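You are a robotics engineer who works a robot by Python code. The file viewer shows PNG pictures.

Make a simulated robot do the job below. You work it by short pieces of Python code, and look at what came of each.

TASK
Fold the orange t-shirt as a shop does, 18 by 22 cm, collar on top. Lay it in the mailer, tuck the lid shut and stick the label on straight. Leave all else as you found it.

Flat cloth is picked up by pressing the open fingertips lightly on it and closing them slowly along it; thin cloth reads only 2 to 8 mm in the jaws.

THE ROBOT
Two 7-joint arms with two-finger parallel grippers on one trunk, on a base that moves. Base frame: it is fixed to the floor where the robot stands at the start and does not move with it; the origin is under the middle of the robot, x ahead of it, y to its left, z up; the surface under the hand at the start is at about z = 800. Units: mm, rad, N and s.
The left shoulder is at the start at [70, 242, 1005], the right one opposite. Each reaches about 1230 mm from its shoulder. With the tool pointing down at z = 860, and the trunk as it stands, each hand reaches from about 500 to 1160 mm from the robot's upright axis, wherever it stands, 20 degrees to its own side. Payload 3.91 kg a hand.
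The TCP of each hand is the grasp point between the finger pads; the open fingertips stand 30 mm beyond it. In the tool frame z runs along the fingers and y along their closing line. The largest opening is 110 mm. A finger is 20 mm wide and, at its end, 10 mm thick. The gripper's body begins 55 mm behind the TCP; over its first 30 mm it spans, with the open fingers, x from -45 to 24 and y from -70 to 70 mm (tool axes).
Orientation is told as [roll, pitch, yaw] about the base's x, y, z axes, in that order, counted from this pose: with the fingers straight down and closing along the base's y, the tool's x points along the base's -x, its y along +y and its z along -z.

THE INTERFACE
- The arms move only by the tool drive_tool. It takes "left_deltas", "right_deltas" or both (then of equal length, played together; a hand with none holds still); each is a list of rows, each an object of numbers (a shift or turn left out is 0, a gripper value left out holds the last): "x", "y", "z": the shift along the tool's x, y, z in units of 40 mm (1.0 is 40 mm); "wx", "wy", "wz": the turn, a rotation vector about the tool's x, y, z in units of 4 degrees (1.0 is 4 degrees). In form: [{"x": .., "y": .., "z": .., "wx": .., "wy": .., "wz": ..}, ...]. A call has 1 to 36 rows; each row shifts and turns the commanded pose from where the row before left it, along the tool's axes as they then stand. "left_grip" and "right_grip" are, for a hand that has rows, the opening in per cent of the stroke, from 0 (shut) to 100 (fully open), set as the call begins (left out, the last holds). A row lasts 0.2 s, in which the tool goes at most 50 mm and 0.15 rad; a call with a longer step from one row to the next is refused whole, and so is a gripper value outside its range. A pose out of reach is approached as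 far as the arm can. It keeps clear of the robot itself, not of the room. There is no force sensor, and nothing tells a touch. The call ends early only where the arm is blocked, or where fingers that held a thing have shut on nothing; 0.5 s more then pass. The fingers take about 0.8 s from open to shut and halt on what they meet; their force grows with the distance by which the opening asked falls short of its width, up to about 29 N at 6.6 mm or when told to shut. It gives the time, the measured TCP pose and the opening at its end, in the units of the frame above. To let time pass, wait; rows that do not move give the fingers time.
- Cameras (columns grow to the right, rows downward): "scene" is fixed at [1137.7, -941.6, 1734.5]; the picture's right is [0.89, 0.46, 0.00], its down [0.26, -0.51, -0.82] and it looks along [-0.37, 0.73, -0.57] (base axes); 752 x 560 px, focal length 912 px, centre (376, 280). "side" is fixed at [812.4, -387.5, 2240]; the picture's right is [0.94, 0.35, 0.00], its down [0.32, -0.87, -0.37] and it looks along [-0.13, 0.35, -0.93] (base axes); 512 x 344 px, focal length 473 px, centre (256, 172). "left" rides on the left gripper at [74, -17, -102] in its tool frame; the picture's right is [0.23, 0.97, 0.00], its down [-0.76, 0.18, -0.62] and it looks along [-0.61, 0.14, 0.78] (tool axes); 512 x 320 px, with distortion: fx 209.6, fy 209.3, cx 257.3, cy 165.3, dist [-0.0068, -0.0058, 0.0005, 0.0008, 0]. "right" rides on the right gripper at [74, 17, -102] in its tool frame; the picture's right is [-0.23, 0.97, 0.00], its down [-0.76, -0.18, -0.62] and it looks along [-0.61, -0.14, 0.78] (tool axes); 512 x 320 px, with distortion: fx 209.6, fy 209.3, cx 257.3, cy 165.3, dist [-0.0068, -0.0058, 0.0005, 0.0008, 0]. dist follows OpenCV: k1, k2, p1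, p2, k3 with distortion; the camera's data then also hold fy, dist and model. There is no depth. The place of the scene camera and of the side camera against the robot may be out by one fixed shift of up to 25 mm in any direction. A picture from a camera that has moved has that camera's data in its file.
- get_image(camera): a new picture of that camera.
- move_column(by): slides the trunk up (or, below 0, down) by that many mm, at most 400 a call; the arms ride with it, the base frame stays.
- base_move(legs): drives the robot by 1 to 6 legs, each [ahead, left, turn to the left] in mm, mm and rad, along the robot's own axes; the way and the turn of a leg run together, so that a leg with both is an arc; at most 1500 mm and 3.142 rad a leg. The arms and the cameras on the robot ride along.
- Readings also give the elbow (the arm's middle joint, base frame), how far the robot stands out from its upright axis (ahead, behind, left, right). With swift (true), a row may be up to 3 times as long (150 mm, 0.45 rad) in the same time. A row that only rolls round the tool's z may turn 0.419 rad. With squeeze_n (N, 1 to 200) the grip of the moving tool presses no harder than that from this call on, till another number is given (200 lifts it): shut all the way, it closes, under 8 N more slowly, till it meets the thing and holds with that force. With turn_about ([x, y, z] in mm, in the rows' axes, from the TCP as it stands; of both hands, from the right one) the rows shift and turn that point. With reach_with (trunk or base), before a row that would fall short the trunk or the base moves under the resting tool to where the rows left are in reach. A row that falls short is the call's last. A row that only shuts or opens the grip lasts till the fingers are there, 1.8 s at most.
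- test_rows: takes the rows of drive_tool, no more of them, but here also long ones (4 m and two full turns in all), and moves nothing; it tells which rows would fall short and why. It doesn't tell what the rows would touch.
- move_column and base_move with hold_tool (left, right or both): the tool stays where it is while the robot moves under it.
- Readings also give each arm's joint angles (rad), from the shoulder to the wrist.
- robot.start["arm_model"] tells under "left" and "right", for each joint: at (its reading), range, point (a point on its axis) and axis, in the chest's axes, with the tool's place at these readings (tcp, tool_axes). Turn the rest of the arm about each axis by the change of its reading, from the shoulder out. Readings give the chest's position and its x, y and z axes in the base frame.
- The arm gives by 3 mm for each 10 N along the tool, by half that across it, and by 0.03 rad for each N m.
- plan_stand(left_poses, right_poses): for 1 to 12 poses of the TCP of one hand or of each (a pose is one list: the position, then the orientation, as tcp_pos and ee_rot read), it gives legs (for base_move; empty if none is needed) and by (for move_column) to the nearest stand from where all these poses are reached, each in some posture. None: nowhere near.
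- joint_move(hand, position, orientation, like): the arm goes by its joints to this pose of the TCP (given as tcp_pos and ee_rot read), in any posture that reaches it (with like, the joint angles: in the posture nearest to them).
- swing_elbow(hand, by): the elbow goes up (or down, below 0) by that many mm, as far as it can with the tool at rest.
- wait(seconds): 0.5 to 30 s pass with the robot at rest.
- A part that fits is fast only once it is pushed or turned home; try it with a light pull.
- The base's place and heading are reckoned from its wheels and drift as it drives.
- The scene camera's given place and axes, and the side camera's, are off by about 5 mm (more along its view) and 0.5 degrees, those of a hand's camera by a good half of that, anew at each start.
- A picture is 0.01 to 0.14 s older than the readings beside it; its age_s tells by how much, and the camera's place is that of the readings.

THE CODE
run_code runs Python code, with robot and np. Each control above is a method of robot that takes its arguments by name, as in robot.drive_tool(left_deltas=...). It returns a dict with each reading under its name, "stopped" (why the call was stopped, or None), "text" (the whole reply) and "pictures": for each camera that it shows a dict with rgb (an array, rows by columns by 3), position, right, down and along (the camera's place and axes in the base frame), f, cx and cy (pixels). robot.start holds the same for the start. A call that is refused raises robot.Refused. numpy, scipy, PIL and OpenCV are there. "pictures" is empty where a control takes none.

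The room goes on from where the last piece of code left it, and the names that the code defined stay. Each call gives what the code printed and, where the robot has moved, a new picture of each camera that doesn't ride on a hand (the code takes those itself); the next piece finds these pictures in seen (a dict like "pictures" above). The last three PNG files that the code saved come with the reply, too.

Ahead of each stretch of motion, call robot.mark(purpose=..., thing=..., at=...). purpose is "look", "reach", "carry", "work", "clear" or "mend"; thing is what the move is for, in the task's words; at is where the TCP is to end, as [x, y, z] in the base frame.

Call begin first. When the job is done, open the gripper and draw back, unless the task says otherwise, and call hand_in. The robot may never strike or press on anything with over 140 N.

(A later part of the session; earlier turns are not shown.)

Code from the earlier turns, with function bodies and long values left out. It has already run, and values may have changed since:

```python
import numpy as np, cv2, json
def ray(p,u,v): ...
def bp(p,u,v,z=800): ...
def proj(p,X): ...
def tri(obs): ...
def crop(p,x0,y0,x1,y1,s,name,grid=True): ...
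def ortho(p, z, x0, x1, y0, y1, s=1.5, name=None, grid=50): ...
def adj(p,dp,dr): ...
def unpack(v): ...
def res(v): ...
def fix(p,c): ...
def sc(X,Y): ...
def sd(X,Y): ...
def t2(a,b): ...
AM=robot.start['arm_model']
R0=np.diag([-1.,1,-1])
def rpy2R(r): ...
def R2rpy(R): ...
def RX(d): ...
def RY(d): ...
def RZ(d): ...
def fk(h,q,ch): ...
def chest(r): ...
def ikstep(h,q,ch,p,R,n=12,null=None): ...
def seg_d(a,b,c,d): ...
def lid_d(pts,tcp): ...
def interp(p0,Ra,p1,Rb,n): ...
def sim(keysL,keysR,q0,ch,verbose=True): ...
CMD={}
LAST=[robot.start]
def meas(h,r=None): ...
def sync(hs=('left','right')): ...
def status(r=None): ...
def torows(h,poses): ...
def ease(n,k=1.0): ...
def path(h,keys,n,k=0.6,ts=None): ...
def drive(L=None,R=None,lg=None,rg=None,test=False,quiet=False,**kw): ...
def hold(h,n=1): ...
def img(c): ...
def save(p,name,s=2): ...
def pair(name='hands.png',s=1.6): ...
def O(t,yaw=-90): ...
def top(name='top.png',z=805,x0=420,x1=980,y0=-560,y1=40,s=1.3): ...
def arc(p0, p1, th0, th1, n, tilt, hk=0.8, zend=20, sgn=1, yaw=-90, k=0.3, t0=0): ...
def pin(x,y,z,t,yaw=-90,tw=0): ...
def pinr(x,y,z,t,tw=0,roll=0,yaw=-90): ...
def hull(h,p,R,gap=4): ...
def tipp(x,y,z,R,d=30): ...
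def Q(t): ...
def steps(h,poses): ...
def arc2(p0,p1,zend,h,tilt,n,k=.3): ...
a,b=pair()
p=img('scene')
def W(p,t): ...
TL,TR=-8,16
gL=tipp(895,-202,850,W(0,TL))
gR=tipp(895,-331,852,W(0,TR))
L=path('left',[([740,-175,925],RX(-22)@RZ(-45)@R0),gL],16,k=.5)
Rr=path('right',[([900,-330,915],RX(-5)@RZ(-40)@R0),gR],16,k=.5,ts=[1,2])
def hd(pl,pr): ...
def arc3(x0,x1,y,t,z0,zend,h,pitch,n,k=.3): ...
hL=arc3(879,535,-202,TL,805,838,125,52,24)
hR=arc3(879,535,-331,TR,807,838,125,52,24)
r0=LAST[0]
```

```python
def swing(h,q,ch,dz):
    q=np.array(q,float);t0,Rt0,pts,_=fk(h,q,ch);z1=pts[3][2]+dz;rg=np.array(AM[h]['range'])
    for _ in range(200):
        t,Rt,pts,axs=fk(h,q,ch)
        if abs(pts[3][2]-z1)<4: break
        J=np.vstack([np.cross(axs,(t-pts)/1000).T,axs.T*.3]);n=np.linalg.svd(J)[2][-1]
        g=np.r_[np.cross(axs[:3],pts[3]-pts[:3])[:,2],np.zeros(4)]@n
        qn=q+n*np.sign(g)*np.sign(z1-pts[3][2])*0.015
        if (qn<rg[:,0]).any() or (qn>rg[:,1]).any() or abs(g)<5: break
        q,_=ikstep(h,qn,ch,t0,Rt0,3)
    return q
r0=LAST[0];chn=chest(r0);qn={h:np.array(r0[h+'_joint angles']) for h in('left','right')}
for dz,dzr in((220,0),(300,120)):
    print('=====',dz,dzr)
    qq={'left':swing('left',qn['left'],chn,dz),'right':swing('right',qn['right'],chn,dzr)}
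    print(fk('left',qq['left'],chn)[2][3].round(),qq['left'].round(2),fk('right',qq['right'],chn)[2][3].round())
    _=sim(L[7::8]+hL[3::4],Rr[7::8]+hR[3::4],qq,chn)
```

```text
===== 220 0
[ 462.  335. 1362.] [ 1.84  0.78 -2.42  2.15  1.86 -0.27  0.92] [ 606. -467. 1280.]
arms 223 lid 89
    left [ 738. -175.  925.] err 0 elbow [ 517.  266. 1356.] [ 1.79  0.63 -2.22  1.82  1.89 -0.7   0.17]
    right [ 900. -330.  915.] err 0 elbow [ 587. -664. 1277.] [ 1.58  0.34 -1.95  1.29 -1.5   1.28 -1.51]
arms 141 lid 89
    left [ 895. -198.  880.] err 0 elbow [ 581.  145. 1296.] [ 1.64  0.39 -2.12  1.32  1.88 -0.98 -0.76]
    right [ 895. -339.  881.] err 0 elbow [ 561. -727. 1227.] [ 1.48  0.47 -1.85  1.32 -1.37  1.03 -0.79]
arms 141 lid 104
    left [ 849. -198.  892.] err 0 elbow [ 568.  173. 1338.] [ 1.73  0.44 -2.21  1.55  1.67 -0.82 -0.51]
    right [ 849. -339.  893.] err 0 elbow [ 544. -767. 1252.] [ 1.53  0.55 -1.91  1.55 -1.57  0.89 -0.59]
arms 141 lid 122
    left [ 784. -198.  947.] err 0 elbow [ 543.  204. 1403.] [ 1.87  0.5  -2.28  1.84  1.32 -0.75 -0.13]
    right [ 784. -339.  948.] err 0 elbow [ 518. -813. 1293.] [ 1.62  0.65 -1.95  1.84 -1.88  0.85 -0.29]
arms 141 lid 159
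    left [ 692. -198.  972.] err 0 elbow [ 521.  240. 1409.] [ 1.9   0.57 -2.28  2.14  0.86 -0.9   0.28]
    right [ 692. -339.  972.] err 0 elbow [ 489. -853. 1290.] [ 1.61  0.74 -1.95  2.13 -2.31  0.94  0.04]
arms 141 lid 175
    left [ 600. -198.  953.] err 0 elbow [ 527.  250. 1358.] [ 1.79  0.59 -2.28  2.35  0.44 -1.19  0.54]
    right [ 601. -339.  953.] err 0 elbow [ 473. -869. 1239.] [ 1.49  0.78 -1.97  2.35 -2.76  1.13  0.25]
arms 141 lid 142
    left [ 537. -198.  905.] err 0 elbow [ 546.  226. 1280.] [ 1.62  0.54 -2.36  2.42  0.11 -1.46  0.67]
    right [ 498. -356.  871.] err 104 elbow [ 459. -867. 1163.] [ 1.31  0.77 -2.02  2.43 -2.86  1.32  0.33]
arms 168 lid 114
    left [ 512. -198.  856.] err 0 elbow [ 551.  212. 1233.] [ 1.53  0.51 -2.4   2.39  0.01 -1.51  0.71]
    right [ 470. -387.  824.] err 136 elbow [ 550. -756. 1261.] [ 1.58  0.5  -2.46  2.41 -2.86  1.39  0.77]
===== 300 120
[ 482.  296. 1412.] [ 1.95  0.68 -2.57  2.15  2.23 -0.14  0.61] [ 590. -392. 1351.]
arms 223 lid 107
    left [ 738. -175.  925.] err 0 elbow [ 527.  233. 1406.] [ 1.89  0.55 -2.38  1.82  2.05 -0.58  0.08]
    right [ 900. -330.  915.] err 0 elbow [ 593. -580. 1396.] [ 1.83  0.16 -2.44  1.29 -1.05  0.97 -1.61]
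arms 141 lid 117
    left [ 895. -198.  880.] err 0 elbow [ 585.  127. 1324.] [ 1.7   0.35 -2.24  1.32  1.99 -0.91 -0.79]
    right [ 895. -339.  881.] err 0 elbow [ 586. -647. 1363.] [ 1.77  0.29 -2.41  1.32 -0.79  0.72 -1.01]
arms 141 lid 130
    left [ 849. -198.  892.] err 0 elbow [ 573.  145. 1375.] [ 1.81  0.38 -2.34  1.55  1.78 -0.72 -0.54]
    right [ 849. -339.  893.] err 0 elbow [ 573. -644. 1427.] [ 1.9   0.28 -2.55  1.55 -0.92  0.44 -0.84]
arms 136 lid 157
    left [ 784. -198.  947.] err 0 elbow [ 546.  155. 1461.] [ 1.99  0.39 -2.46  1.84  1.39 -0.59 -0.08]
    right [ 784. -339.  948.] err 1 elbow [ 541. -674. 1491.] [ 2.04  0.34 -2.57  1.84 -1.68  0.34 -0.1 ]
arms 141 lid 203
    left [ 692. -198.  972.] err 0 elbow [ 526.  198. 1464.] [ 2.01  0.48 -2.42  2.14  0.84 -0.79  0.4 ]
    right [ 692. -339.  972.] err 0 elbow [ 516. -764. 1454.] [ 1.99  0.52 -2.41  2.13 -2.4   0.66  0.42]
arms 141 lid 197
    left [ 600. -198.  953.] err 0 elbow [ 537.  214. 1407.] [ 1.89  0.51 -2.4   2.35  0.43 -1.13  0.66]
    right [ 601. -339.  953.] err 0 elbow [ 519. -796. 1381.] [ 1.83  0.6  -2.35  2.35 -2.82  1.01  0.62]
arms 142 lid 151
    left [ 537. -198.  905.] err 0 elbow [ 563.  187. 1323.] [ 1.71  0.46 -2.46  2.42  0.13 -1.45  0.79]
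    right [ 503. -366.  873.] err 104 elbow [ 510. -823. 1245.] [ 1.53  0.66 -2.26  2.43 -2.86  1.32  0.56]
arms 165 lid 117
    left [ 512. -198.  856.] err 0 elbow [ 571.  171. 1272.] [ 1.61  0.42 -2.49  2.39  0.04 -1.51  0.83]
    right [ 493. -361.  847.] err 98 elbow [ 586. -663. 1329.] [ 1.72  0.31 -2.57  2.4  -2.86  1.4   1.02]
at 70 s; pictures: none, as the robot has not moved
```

```python
def trace(h,q,ch,poses):
    out=[]
    for p in poses:
        q,e=ikstep(h,q,ch,*p);t,Rt,pts,_=fk(h,q,ch);out.append((q.copy(),e,pts[3].copy(),lid_d(pts,t)))
    return out
for dzr in(0,-120,-200):
  for TRr,pit in((16,52),(16,42),(8,52),(8,42)):
    Rt=path('right',[([900,-330,915],RX(-5)@RZ(-40)@R0),tipp(895,-331,852,W(0,TRr))],16,k=.5,ts=[1,2])
    o=trace('right',swing('right',qn['right'],chn,dzr),chn,Rt+arc3(879,535,-331,TRr,807,838,125,pit,24))
    print(dzr,TRr,pit,'minq5 %.2f'%min(x[0][4] for x in o),'err %.0f'%max(x[1] for x in o),'end elbow',o[-1][2].round(),'mid',o[16][2].round(), o[-1][0].round(2))
for tl,tr in((-8,16),(-16,8),(-20,6),(-14,10)): print(tl,tr,hd(tipp(895,-202,805,W(0,tl)),tipp(895,-331,805,W(0,tr))))
```

```text
0 16 52 minq5 -2.86 err 135 end elbow [ 552. -753. 1264.] mid [ 556. -736. 1217.] [ 1.59  0.5  -2.47  2.41 -2.86  1.39  0.79]
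0 16 42 minq5 -2.86 err 60 end elbow [ 449. -868. 1139.] mid [ 556. -735. 1217.] [ 1.24  0.77 -1.99  2.39 -2.86  1.24  0.31]
0 8 52 minq5 -2.86 err 56 end elbow [ 597. -605. 1342.] mid [ 568. -711. 1234.] [ 1.74  0.2  -2.57  2.38 -2.86  1.49  1.08]
0 8 42 minq5 -2.86 err 25 end elbow [ 530. -787. 1223.] mid [ 569. -711. 1233.] [ 1.49  0.58 -2.25  2.38 -2.86  1.38  0.57]
-120 16 52 minq5 -2.86 err 146 end elbow [ 277. -885.  951.] mid [ 489. -718. 1014.] [ 0.54  0.82 -1.33  2.42 -2.86  1.28 -0.17]
-120 16 42 minq5 -2.86 err 58 end elbow [ 307. -884.  971.] mid [ 489. -717. 1014.] [ 0.63  0.81 -1.34  2.39 -2.86  1.29 -0.16]
-120 8 52 minq5 -2.86 err 89 end elbow [ 597. -613. 1337.] mid [ 503. -704. 1027.] [ 1.73  0.22 -2.57  2.38 -2.86  1.49  1.06]
-120 8 42 minq5 -2.86 err 46 end elbow [ 433. -854. 1077.] mid [ 504. -703. 1027.] [ 1.07  0.74 -1.81  2.38 -2.86  1.45  0.18]
-200 16 52 minq5 -2.86 err 143 end elbow [ 209. -862.  895.] mid [ 472. -692.  973.] [ 0.31  0.75 -1.08  2.42 -2.86  1.25 -0.37]
-200 16 42 minq5 -2.86 err 59 end elbow [ 273. -874.  937.] mid [ 473. -691.  973.] [ 0.5   0.79 -1.2   2.39 -2.86  1.31 -0.27]
-200 8 52 minq5 -2.86 err 94 end elbow [ 596. -618. 1334.] mid [ 486. -681.  986.] [ 1.72  0.23 -2.57  2.38 -2.86  1.5   1.05]
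-200 8 42 minq5 -2.86 err 49 end elbow [ 420. -858. 1061.] mid [ 487. -680.  986.] [ 1.02  0.75 -1.75  2.38 -2.86  1.46  0.14]
-8 16 44.605023750632
-16 8 40.930388550366146
-20 6 43.55097864080811
-14 10 42.0704832245923
at 70 s; pictures: none, as the robot has not moved
```

```python
for dx,dy,dzc in((-100,0,0),(-130,0,0),(-130,0,-100),(-120,-60,0),(-150,-60,-60)):
    ch=(chn[0]+[dx,dy,dzc],chn[1])
    for TRr,TLl,pit in((12,-12,50),(8,-16,45)):
        res_=[]
        for h,y,t,mid in(('right',-331,TRr,([880,-330,915],RX(-5)@RZ(-40)@R0)),('left',-202,TLl,([720,-190,925],RX(-22)@RZ(-45)@R0))):
            p0,Rr0=fk(h,qn[h],ch)[:2]
            ps=interp(p0,Rr0,*mid,8)+interp(*mid,*tipp(895,y,852,W(0,t)),8)+arc3(879,535,y,t,807,838,125,pit,24)
            o=trace(h,qn[h],ch,ps)
            res_.append('%s minq5 %.2f err %.0f lid %.0f minq4 %.2f'%(h,min(x[0][4] for x in o),max(x[1] for x in o),min(x[3] for x in o),min(x[0][3] for x in o)))
        print(dx,dy,dzc,TRr,pit,res_)
```

```text
-100 0 0 12 50 ['right minq5 -2.86 err 73 lid 290 minq4 0.92', 'left minq5 0.06 err 0 lid 76 minq4 0.94']
-100 0 0 8 45 ['right minq5 -2.86 err 16 lid 290 minq4 0.92', 'left minq5 0.17 err 0 lid 71 minq4 0.95']
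-130 0 0 12 50 ['right minq5 -2.86 err 63 lid 277 minq4 0.76', 'left minq5 0.09 err 0 lid 91 minq4 0.78']
-130 0 0 8 45 ['right minq5 -2.86 err 7 lid 277 minq4 0.75', 'left minq5 0.21 err 0 lid 88 minq4 0.79']
-130 0 -100 12 50 ['right minq5 -2.86 err 4 lid 277 minq4 0.85', 'left minq5 0.26 err 0 lid 83 minq4 0.88']
-130 0 -100 8 45 ['right minq5 -2.71 err 0 lid 277 minq4 0.85', 'left minq5 0.39 err 0 lid 80 minq4 0.89']
-120 -60 0 12 50 ['right minq5 -2.86 err 43 lid 328 minq4 0.75', 'left minq5 0.07 err 0 lid 101 minq4 0.87']
-120 -60 0 8 45 ['right minq5 -2.84 err 0 lid 328 minq4 0.74', 'left minq5 0.21 err 0 lid 98 minq4 0.87']
-150 -60 -60 12 50 ['right minq5 -2.86 err 8 lid 319 minq4 0.62', 'left minq5 0.21 err 0 lid 110 minq4 0.77']
-150 -60 -60 8 45 ['right minq5 -2.72 err 0 lid 319 minq4 0.61', 'left minq5 0.35 err 0 lid 107 minq4 0.77']
at 70 s; pictures: none, as the robot has not moved
```

```python
def WR(p,t): return RY(-p)@RX(t)@RZ(90)@R0
TL,TR=-5,5
gR=tipp(895,-333,865,WR(0,TR))
qf,e=ikstep('right',[1.55,0.42,-2.0,1.3,1.75,-1.1,-0.8],chn,*gR,n=40);print(qf.round(2),e,fk('right',qf,chn)[2][3].round())
for u in np.linspace(0,1,9):
    t,Rt,pts,_=fk('right',qn['right']+(qf-qn['right'])*u,chn);print(t.round(),round(hull('right',t,Rt,20)[:,2].min()))
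o=trace('right',qf,chn,arc3(879,535,-333,TR,807,838,125,0,1)[:0]+[ (tipp(*(p+30*R[:,2]),R@RZ(180))) for p,R in arc3(879,535,-333,TR,807,838,125,55,24)])
print(max(x[1] for x in o),o[-1][0].round(2),o[-1][2].round())
print(hd(tipp(895,-202,805,W(0,TL)),tipp(895,-333,805,WR(0,TR))))
print(R2rpy(gR[1]))
```

```text
[ 1.58  0.39 -1.99  1.32  1.75 -1.1  -0.7 ] 0.0021846541536993565 [ 579. -690. 1275.]
[ 895. -243.  915.] 879
[ 862. -180.  876.] 842
[ 856. -108.  891.] 858
[891. -67. 938.] 908
[956. -78. 979.] 954
[1014. -138.  986.] 955
[1029. -220.  955.] 919
[ 985. -293.  912.] 876
[ 895. -336.  895.] 864
0.1674154167744907 [ 1.45  0.49 -2.33  2.37 -0.   -1.62  0.66] [ 548. -748. 1202.]
52.697109102963736
[ 0.         -0.08726646  1.57079633]
at 70 s; pictures: none, as the robot has not moved
```

```python
gR=tipp(895,-333,872,WR(0,TR))
robot.mark(purpose='reach',thing='orange t-shirt',at=[895,-336,835])
r=robot.joint_move(hand='right',position=gR[0].tolist(),orientation=R2rpy(gR[1]).tolist(),like=qf.tolist());LAST[0]=r;CMD['right']=gR;status()
robot.mark(purpose='reach',thing='orange t-shirt',at=[895,-199,835])
r=robot.swing_elbow(hand='left',by=260);LAST[0]=r;status()
L=path('left',[([740,-175,930],RX(-22)@RZ(-45)@R0),tipp(895,-202,872,W(0,TL))],16,k=.5)
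o=trace('left',r['left_joint angles'],chest(r),L);print([round(x[3]) for x in o],steps('left',L));drive(L,None,test=True)
```

```text
t 76.1 stopped None base [-7.5, -275.7, -0.003] chest [5.6, -273.7, 1282.9]
  left [ 587.9 -167.8  907.7] [-0.705, 0.002, 0.005] gap 19.5 | off cmd [-0.1 -2.1 -0.3] [-0.4  0.1  0.3] | elbow [363.0, 397.0, 1149.0] [1.147, 0.99, -1.555, 2.152, 1.52, -0.777, 1.033]
  right [ 894.5 -335.9  902.3] [-0.003, -0.087, 1.571] gap 20.0 | off cmd [-0.5 -0.3  0.4] [-0.  -0.2 -0. ] | elbow [572.0, -702.0, 1283.0] [1.597, 0.405, -1.977, 1.356, 1.733, -1.112, -0.67]
t 78.9 stopped None base [-7.5, -275.7, -0.003] chest [6.5, -274.9, 1282.9]
  left [ 588.1 -168.2  907.8] [-0.7, -0.002, -0.002] gap 19.5 | off cmd [ 0.1 -2.5 -0.2] [-0.1 -0.1 -0.1] | elbow [476.0, 293.0, 1415.0] [1.951, 0.688, -2.564, 2.154, 2.225, -0.15, 0.606]
  right [ 894.6 -335.8  901.9] [-0.002, -0.087, 1.572] gap 20.0 | off cmd [-0.4 -0.2  0. ] [-0.  -0.1  0.1] | elbow [572.0, -703.0, 1281.0] [1.593, 0.407, -1.969, 1.358, 1.726, -1.119, -0.668]
[112, 108, 106, 107, 111, 113, 117, 123, 125, 129, 133, 138, 142, 145, 148, 151] 0.87
every row is in reach
at 79 s; pictures: scene, side
```

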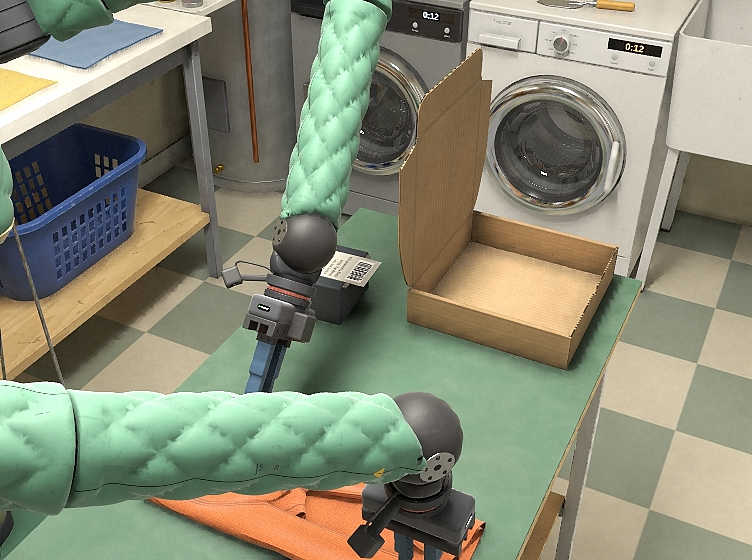

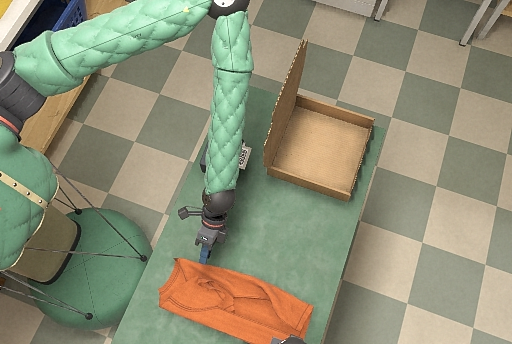

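```python
drive(L,hold('right',16),lg=42,rg=42);a,b=pair()
ortho(a,808,780,980,-400,-130,3,'a.png',grid=20);ortho(b,808,780,980,-400,-130,3,'b.png',grid=20)
```

```text
t 83.2 stopped None base [-7.5, -275.7, -0.003] chest [8.6, -275.8, 1280.9]
  left [ 895.3 -201.1  902.2] [-0.003, -0.087, -1.571] gap 41.5 | off cmd [ 0.3 -1.7  0.3] [ 0.   0.2 -0. ] | elbow [574.0, 144.0, 1320.0] [1.684, 0.396, -2.117, 1.374, 1.848, -1.031, -0.7]
  right [ 895.7 -335.5  901.5] [-0.002, -0.087, 1.572] gap 42.0 | off cmd [ 0.7  0.1 -0.4] [-0.  -0.1  0.1] | elbow [572.0, -703.0, 1280.0] [1.597, 0.407, -1.967, 1.36, 1.726, -1.122, -0.665]
at 83 s; pictures: scene, side, hands.png, a.png, b.png
```

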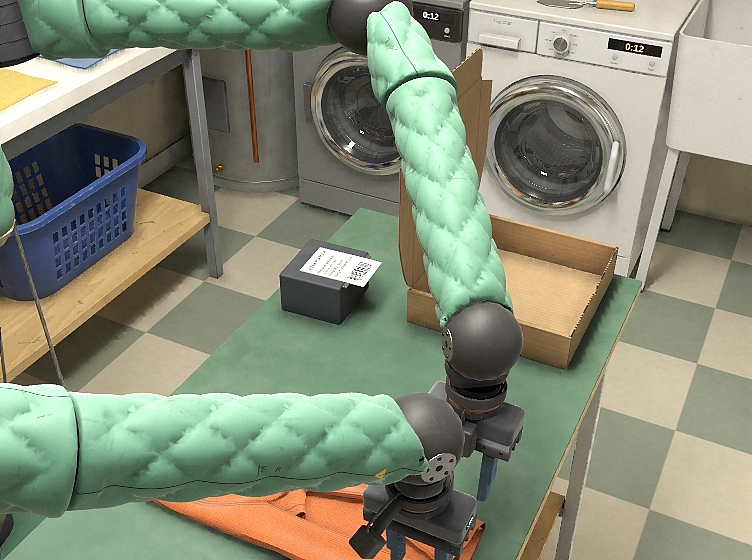

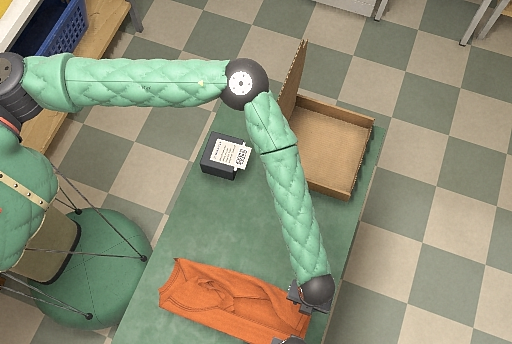

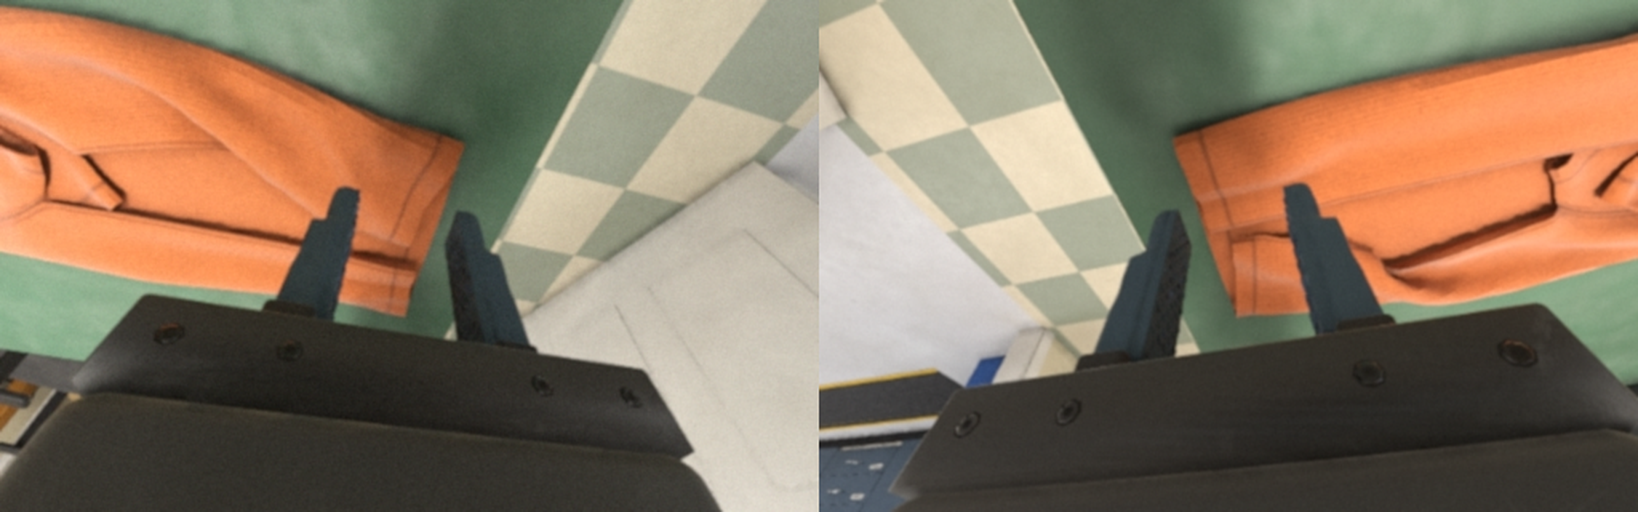

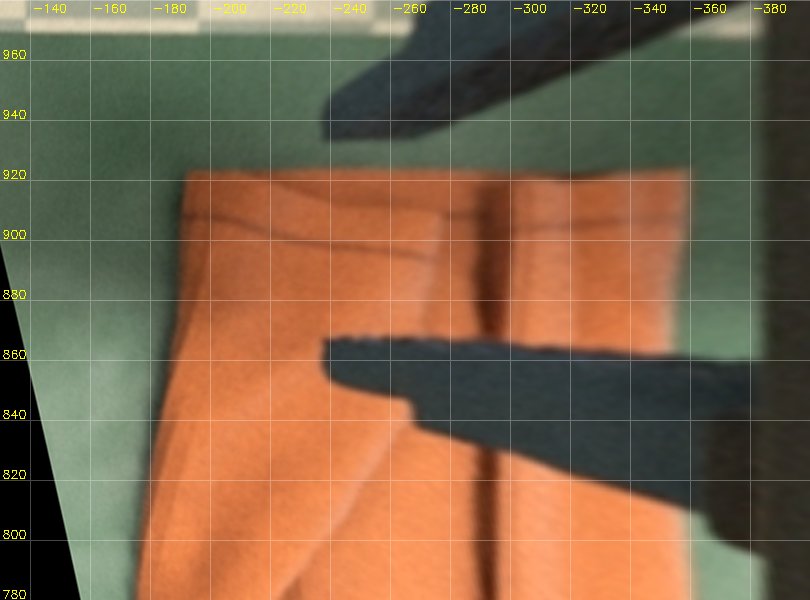

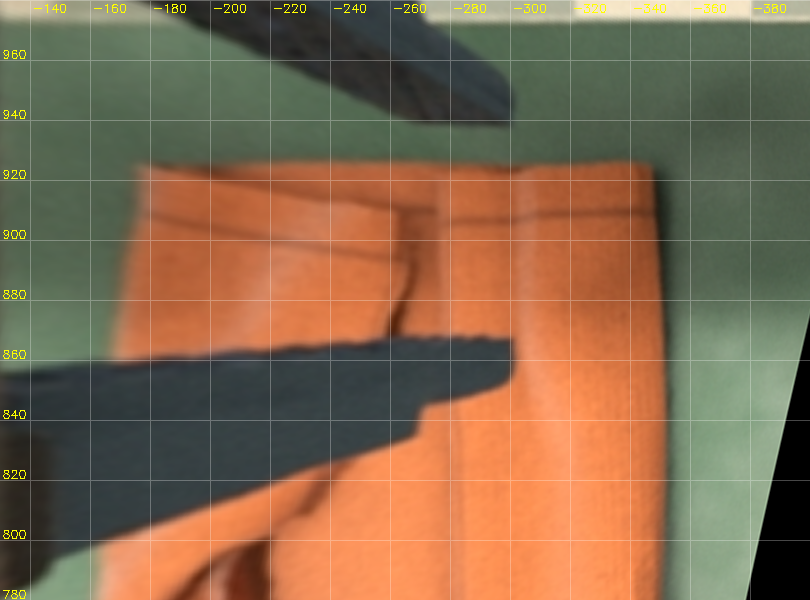

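```python
L=path('left',[tipp(893,-205,803.5,W(0,TL))],7,k=1);Rr=path('right',[tipp(892.5,-330,804,WR(0,TR))],7,k=1)
r=LAST[0];o=trace('left',r['left_joint angles'],chest(r),L);print([round(x[3]) for x in o])
if min(x[3] for x in o)>80:
    drive(L,Rr)
    robot.mark(purpose='work',thing='orange t-shirt',at=[877,-203,834])
    drive(path('left',[tipp(876.5,-205,803.5,W(0,TL))],11,k=0),path('right',[tipp(876,-330,804,WR(0,TR))],11,k=0),lg=0,rg=0,squeeze_n=7)
    drive(hold('left',1),hold('right',1),lg=0,rg=0,squeeze_n=25)
    a,b=pair()
```

```text
[116, 112, 108, 103, 99, 97, 96]
t 85.1 stopped None base [-7.5, -275.7, -0.003] chest [7.3, -276.0, 1283.7]
  left [ 893.3 -205.   835.2] [-0.003, -0.087, -1.571] gap 41.5 | off cmd [ 0.3 -2.6  1.8] [ 0.   0.2 -0. ] | elbow [581.0, 127.0, 1281.0] [1.602, 0.363, -2.14, 1.312, 1.82, -0.97, -0.71]
  right [ 892.8 -332.9  835.6] [-0.002, -0.087, 1.572] gap 41.9 | off cmd [ 0.3 -0.3  1.7] [-0.  -0.1  0.1] | elbow [575.0, -688.0, 1243.0] [1.52, 0.377, -1.99, 1.304, 1.693, -1.059, -0.677]
t 87.7 stopped None base [-7.5, -275.7, -0.003] chest [7.4, -276.0, 1283.6]
  left [ 877.6 -204.3  835.2] [0.002, -0.091, -1.569] gap 8.6 | off cmd [ 1.1 -1.9  1.8] [-0.2 -0.1  0.1] | elbow [578.0, 138.0, 1285.0] [1.611, 0.382, -2.145, 1.367, 1.792, -0.955, -0.668]
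  right [ 877.2 -332.2  835.7] [-0.002, -0.093, 1.569] gap 11.0 | off cmd [1.2 0.4 1.8] [ 0.3 -0.1 -0.1] | elbow [572.0, -697.0, 1245.0] [1.524, 0.396, -1.99, 1.353, 1.674, -1.052, -0.641]
t 88.7 stopped None base [-7.5, -275.7, -0.003] chest [7.3, -275.8, 1283.6]
  left [ 877.1 -204.3  835.2] [0.002, -0.087, -1.569] gap 6.2 | off cmd [ 0.6 -1.9  1.8] [ 0.  -0.1  0.1] | elbow [578.0, 137.0, 1285.0] [1.611, 0.382, -2.145, 1.367, 1.791, -0.956, -0.667]
  right [ 876.8 -332.2  835.9] [0.003, -0.089, 1.569] gap 6.7 | off cmd [0.8 0.4 2. ] [ 0.1  0.2 -0.1] | elbow [572.0, -697.0, 1245.0] [1.522, 0.394, -1.988, 1.353, 1.676, -1.058, -0.641]
at 89 s; pictures: scene, side, hands.png
```

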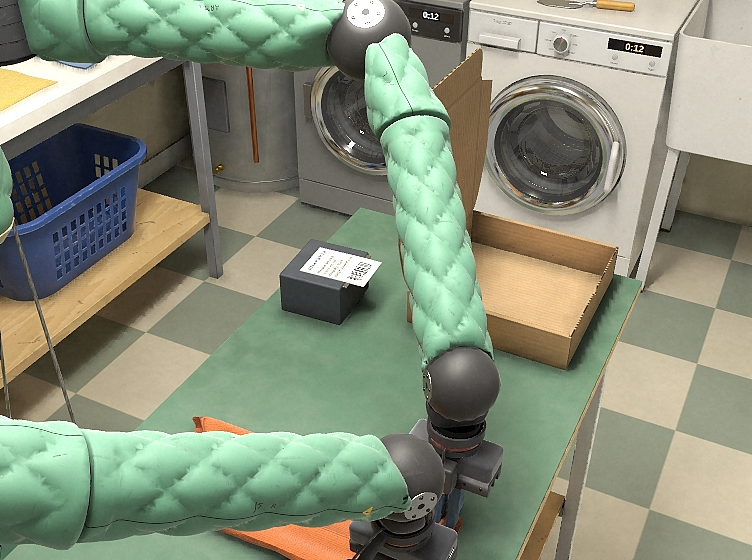

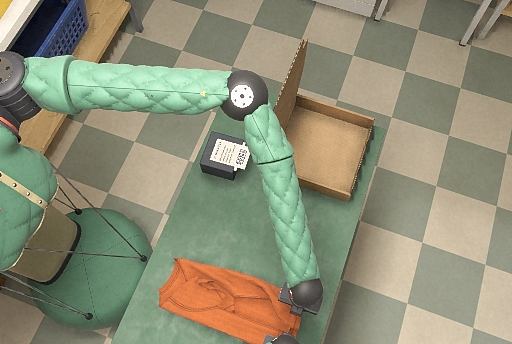

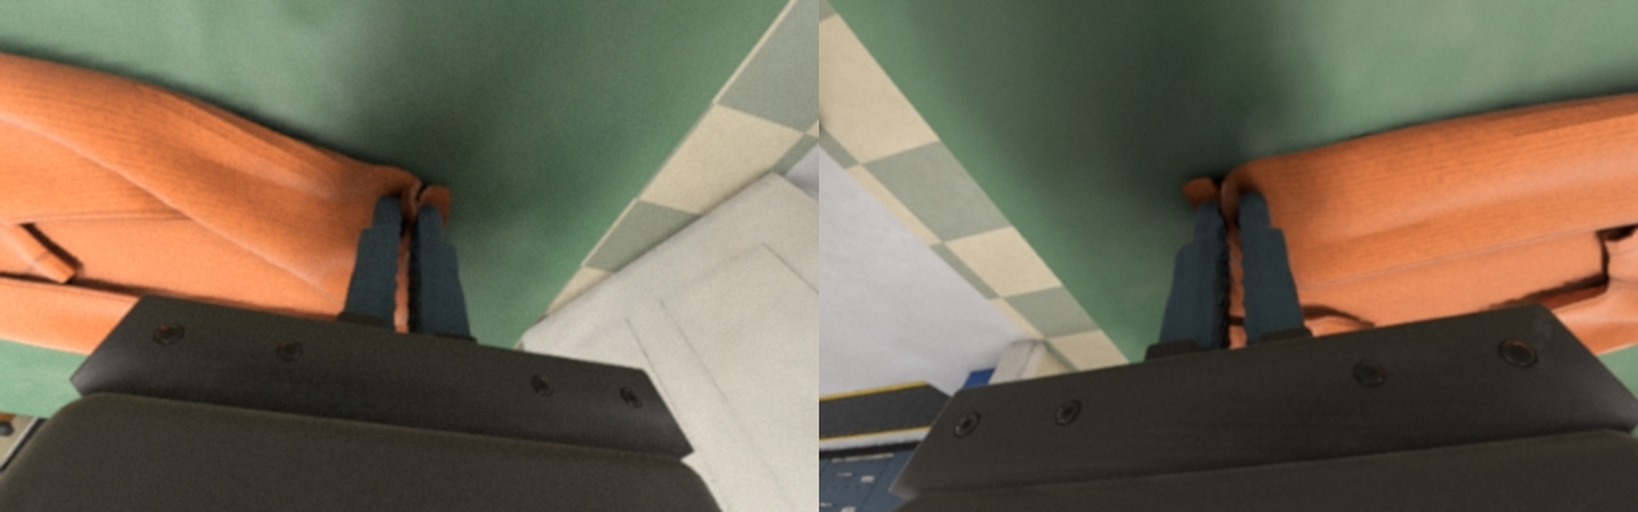

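```python
def arc4(x0,x1,y0,y1,Wf,t,z0,zend,h,pitch,n,k=.3):
    out=[]
    for f in ease(n,k):
        th=f*np.pi;w=0.5*(1-np.cos(th))*0.7+0.3*f
        out.append(tipp(x0+(x1-x0)*w,y0+(y1-y0)*f,z0+(zend-z0)*f+h*np.sin(th),Wf(pitch*min(1,f/0.85),t)))
    return out
hL=arc4(876.5,546,-205,-203,W,TL,804,842,125,57,28);hR=arc4(876,546,-330,-328,WR,TR,804,842,125,57,28)
r=LAST[0];o=trace('left',r['left_joint angles'],chest(r),hL);print([round(x[3]) for x in o],steps('left',hL))
r=drive(hL,hR,test=True)
if 'every row' in r['text'] and min(x[3] for x in o)>80:
    robot.mark(purpose='work',thing='orange t-shirt',at=hL[-1][0].tolist())
    drive(hL,hR);top();a,b=pair()
```

```text
[99, 105, 111, 119, 127, 136, 144, 152, 160, 166, 171, 175, 179, 181, 182, 182, 181, 177, 172, 165, 156, 145, 134, 127, 120, 114, 108, 103] 0.41
every row is in reach
t 94.7 stopped None base [-7.5, -275.7, -0.003] chest [3.4, -275.7, 1283.8]
  left [ 520.9 -202.8  857.8] [1.0, -0.047, -1.644] gap 5.8 | off cmd [-0.  -2.4 -0.5] [ 0.  -0.2  0. ] | elbow [506.0, 251.0, 1154.0] [1.332, 0.613, -2.203, 2.377, -0.105, -1.621, 0.496]
  right [ 520.6 -330.8  858.3] [-0.995, -0.045, 1.644] gap 5.9 | off cmd [-0.3 -0.2  0. ] [-0.1  0.1  0. ] | elbow [518.0, -781.0, 1155.0] [1.34, 0.559, -2.201, 2.363, -0.07, -1.642, 0.511]
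at 95 s; pictures: scene, side, top.png, hands.png
```

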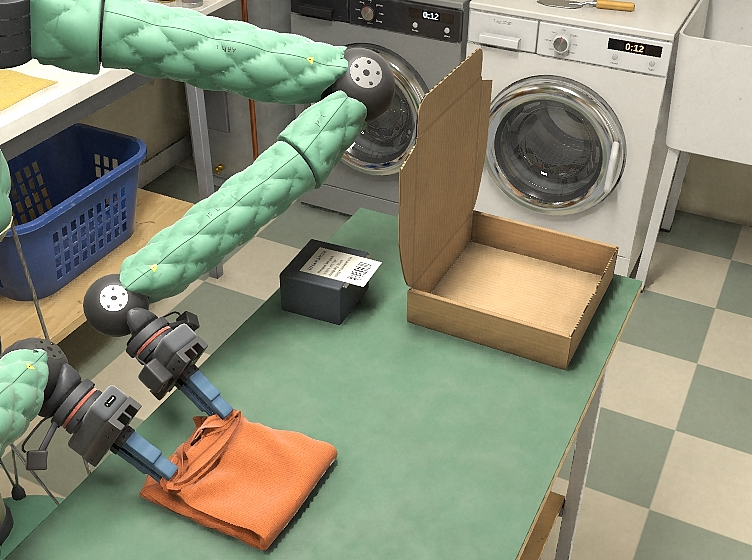

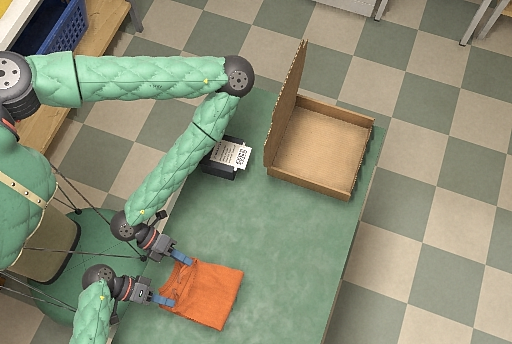

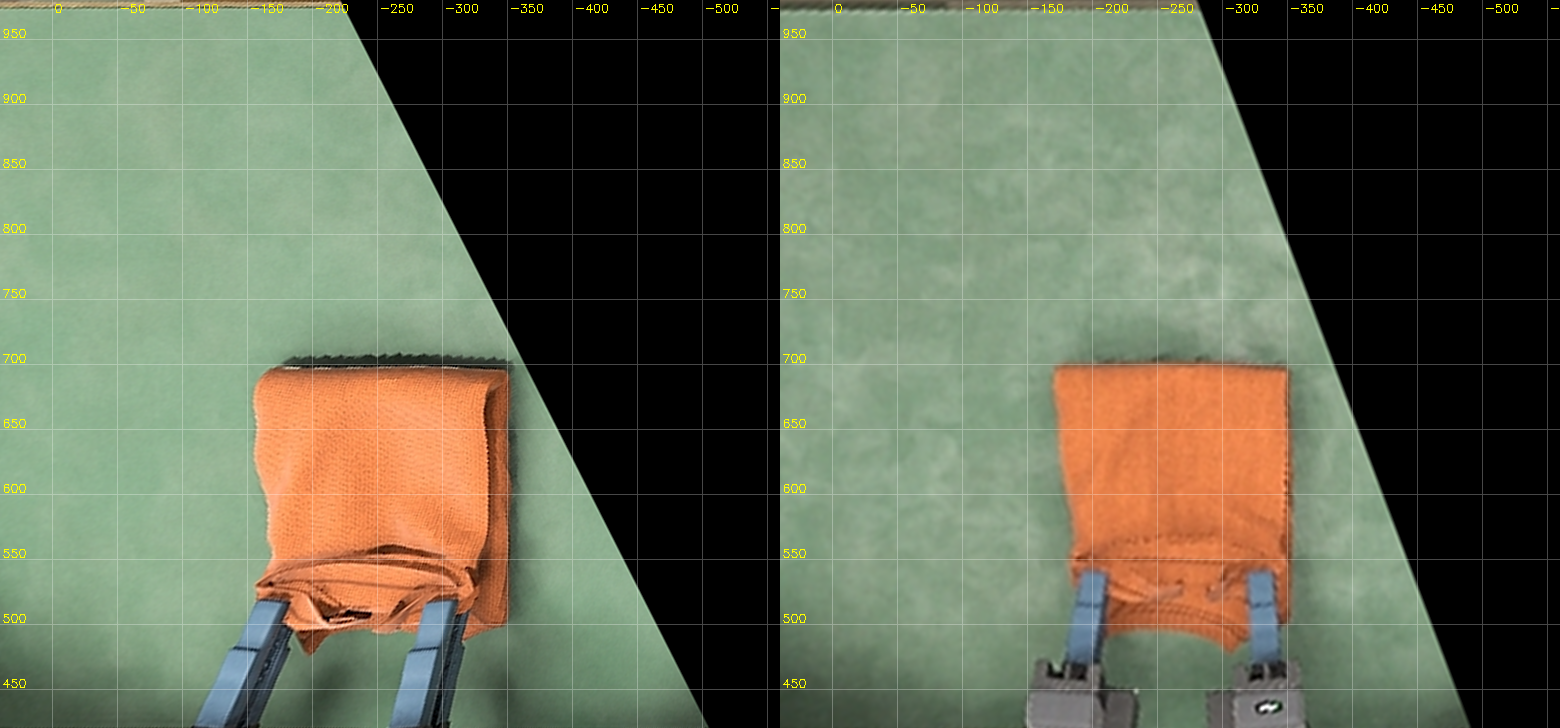

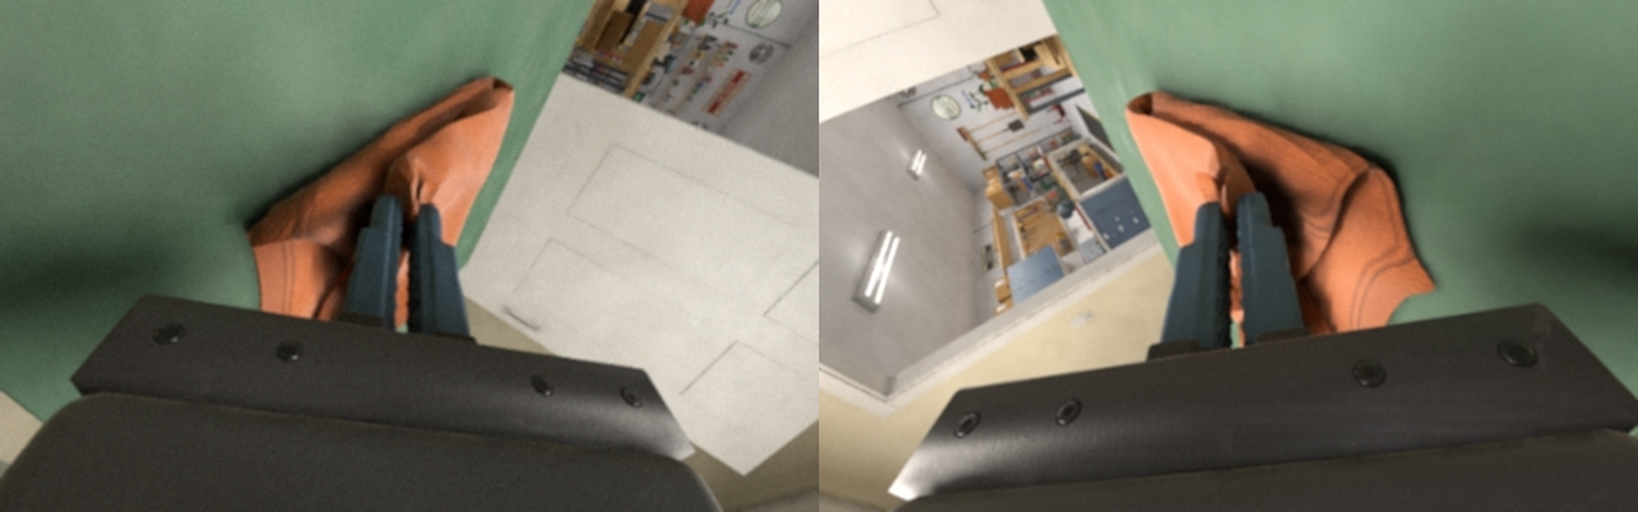

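```python
drive(path('left',[tipp(536,-203,838,W(66,TL))],3),path('right',[tipp(536,-328,838,WR(66,TR))],3),quiet=True)
robot.mark(purpose='clear',thing='orange t-shirt',at=[450,-200,890])
def relp(y,Wf,t): return [tipp(536,y,844,Wf(66,t)),tipp(505,y,850,Wf(66,t)),tipp(470,y,872,Wf(58,t))]
L=path('left',relp(-203,W,TL),9,k=.3,ts=[1,2.2,3.4]);Rr=path('right',relp(-328,WR,TR),9,k=.3,ts=[1,2.2,3.4])
print(min(hull('left',*q,32)[:,2].min() for q in L))
drive(L,Rr,lg=32,rg=32,squeeze_n=200);top();a,b=pair()
p=img('scene');crop(p,110,385,370,560,5,'a.png')
```

```text
815.7899801965607
t 98.4 stopped None base [-7.5, -275.7, -0.003] chest [2.2, -275.9, 1283.5]
  left [ 444.9 -202.5  887.8] [1.014, -0.044, -1.648] gap 31.7 | off cmd [ 0.2 -2.1 -0. ] [ 0.1 -0.  -0.2] | elbow [465.0, 269.0, 1082.0] [1.143, 0.656, -2.089, 2.515, -0.23, -1.787, 0.342]
  right [ 444.5 -331.4  887.6] [-1.016, -0.047, 1.646] gap 31.7 | off cmd [-0.2 -0.8 -0.2] [ 0.1 -0.1  0.1] | elbow [463.0, -807.0, 1061.0] [1.101, 0.621, -2.037, 2.498, -0.23, -1.805, 0.309]
at 98 s; pictures: scene, side, top.png, hands.png, a.png
```

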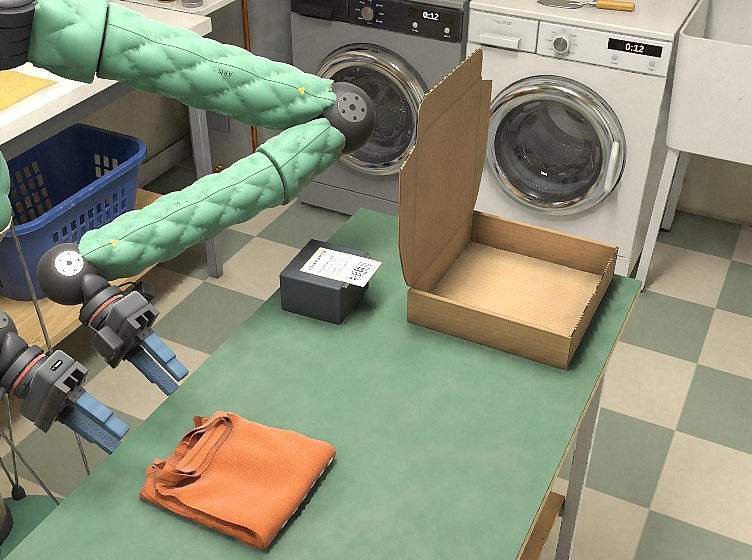

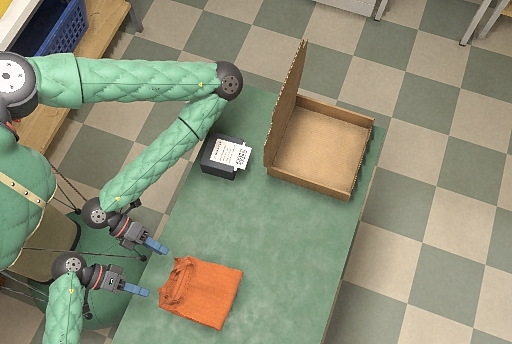

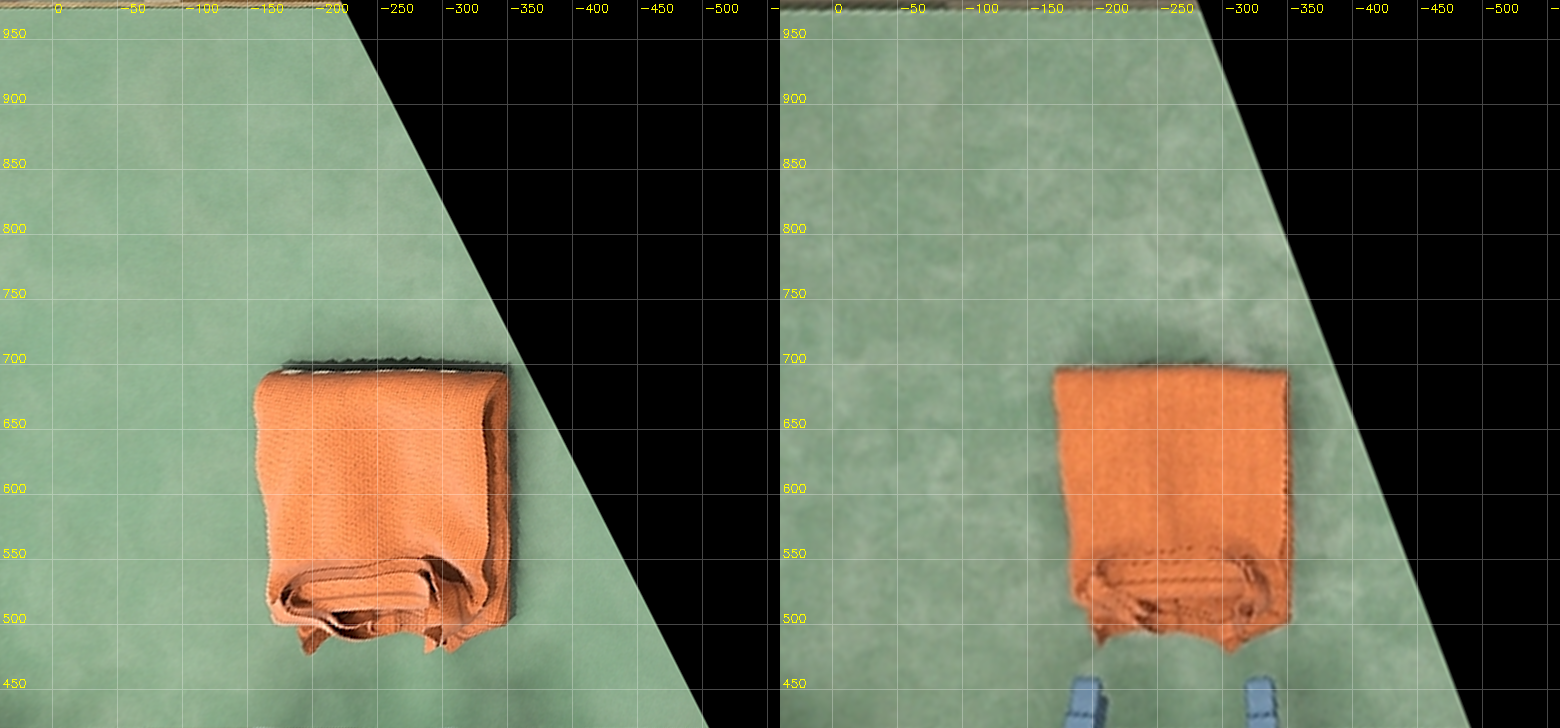

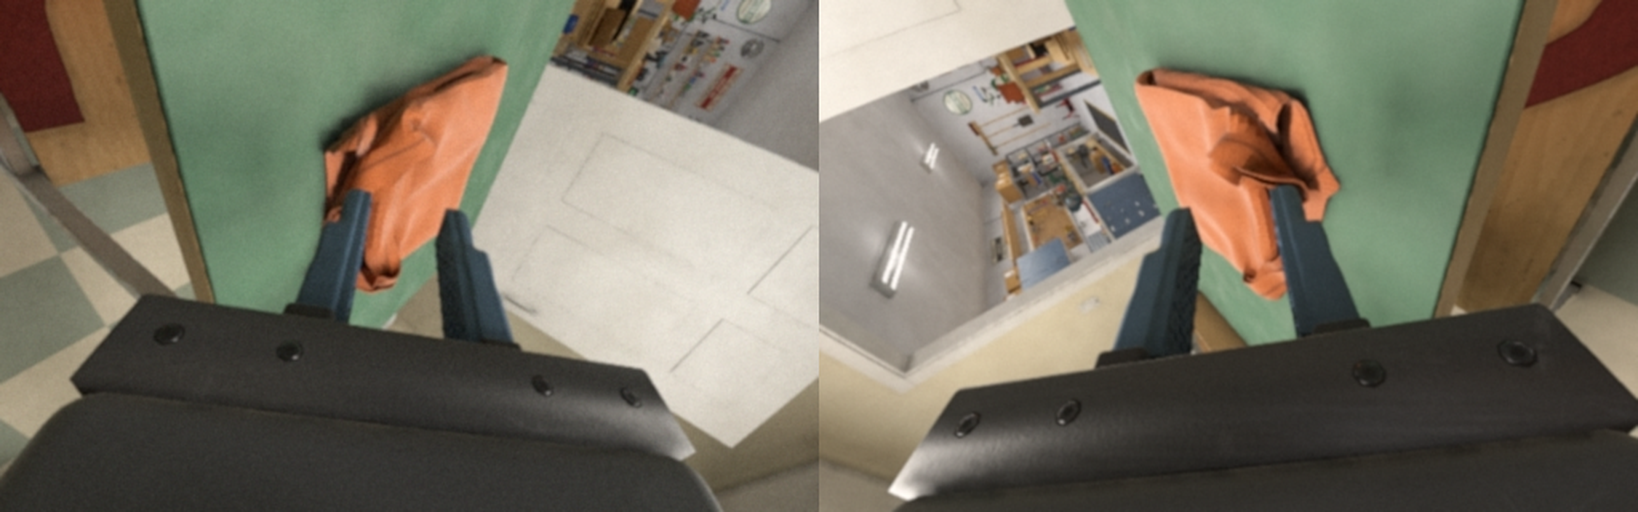

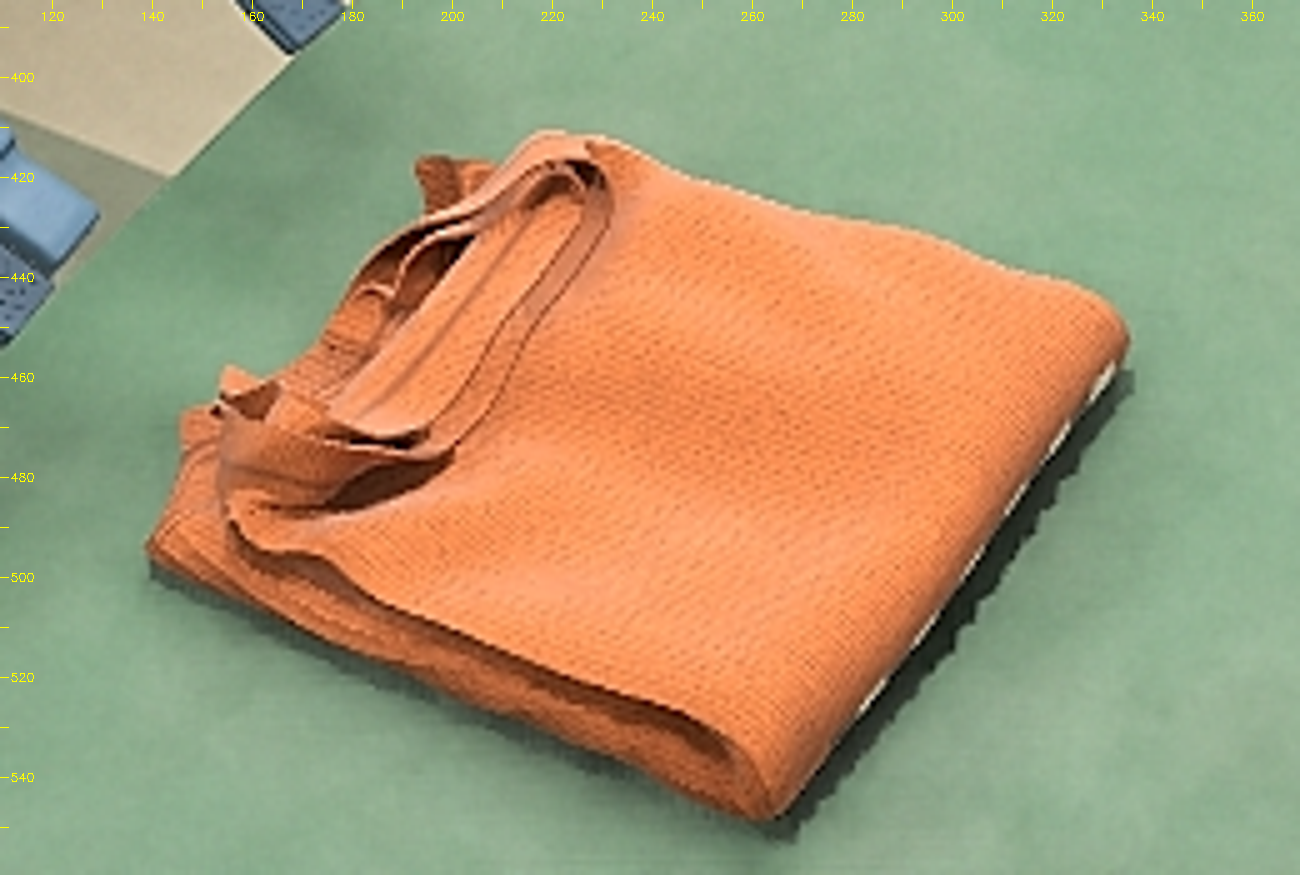

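```python
p=img('scene');p2=img('side')
crop(p2,150,245,255,340,11,'b.png')
crop(b,170,30,340,200,6,'c.png')
crop(a,180,20,340,200,6,'a.png')
```

```text
at 98 s; pictures: b.png, c.png, a.png
```

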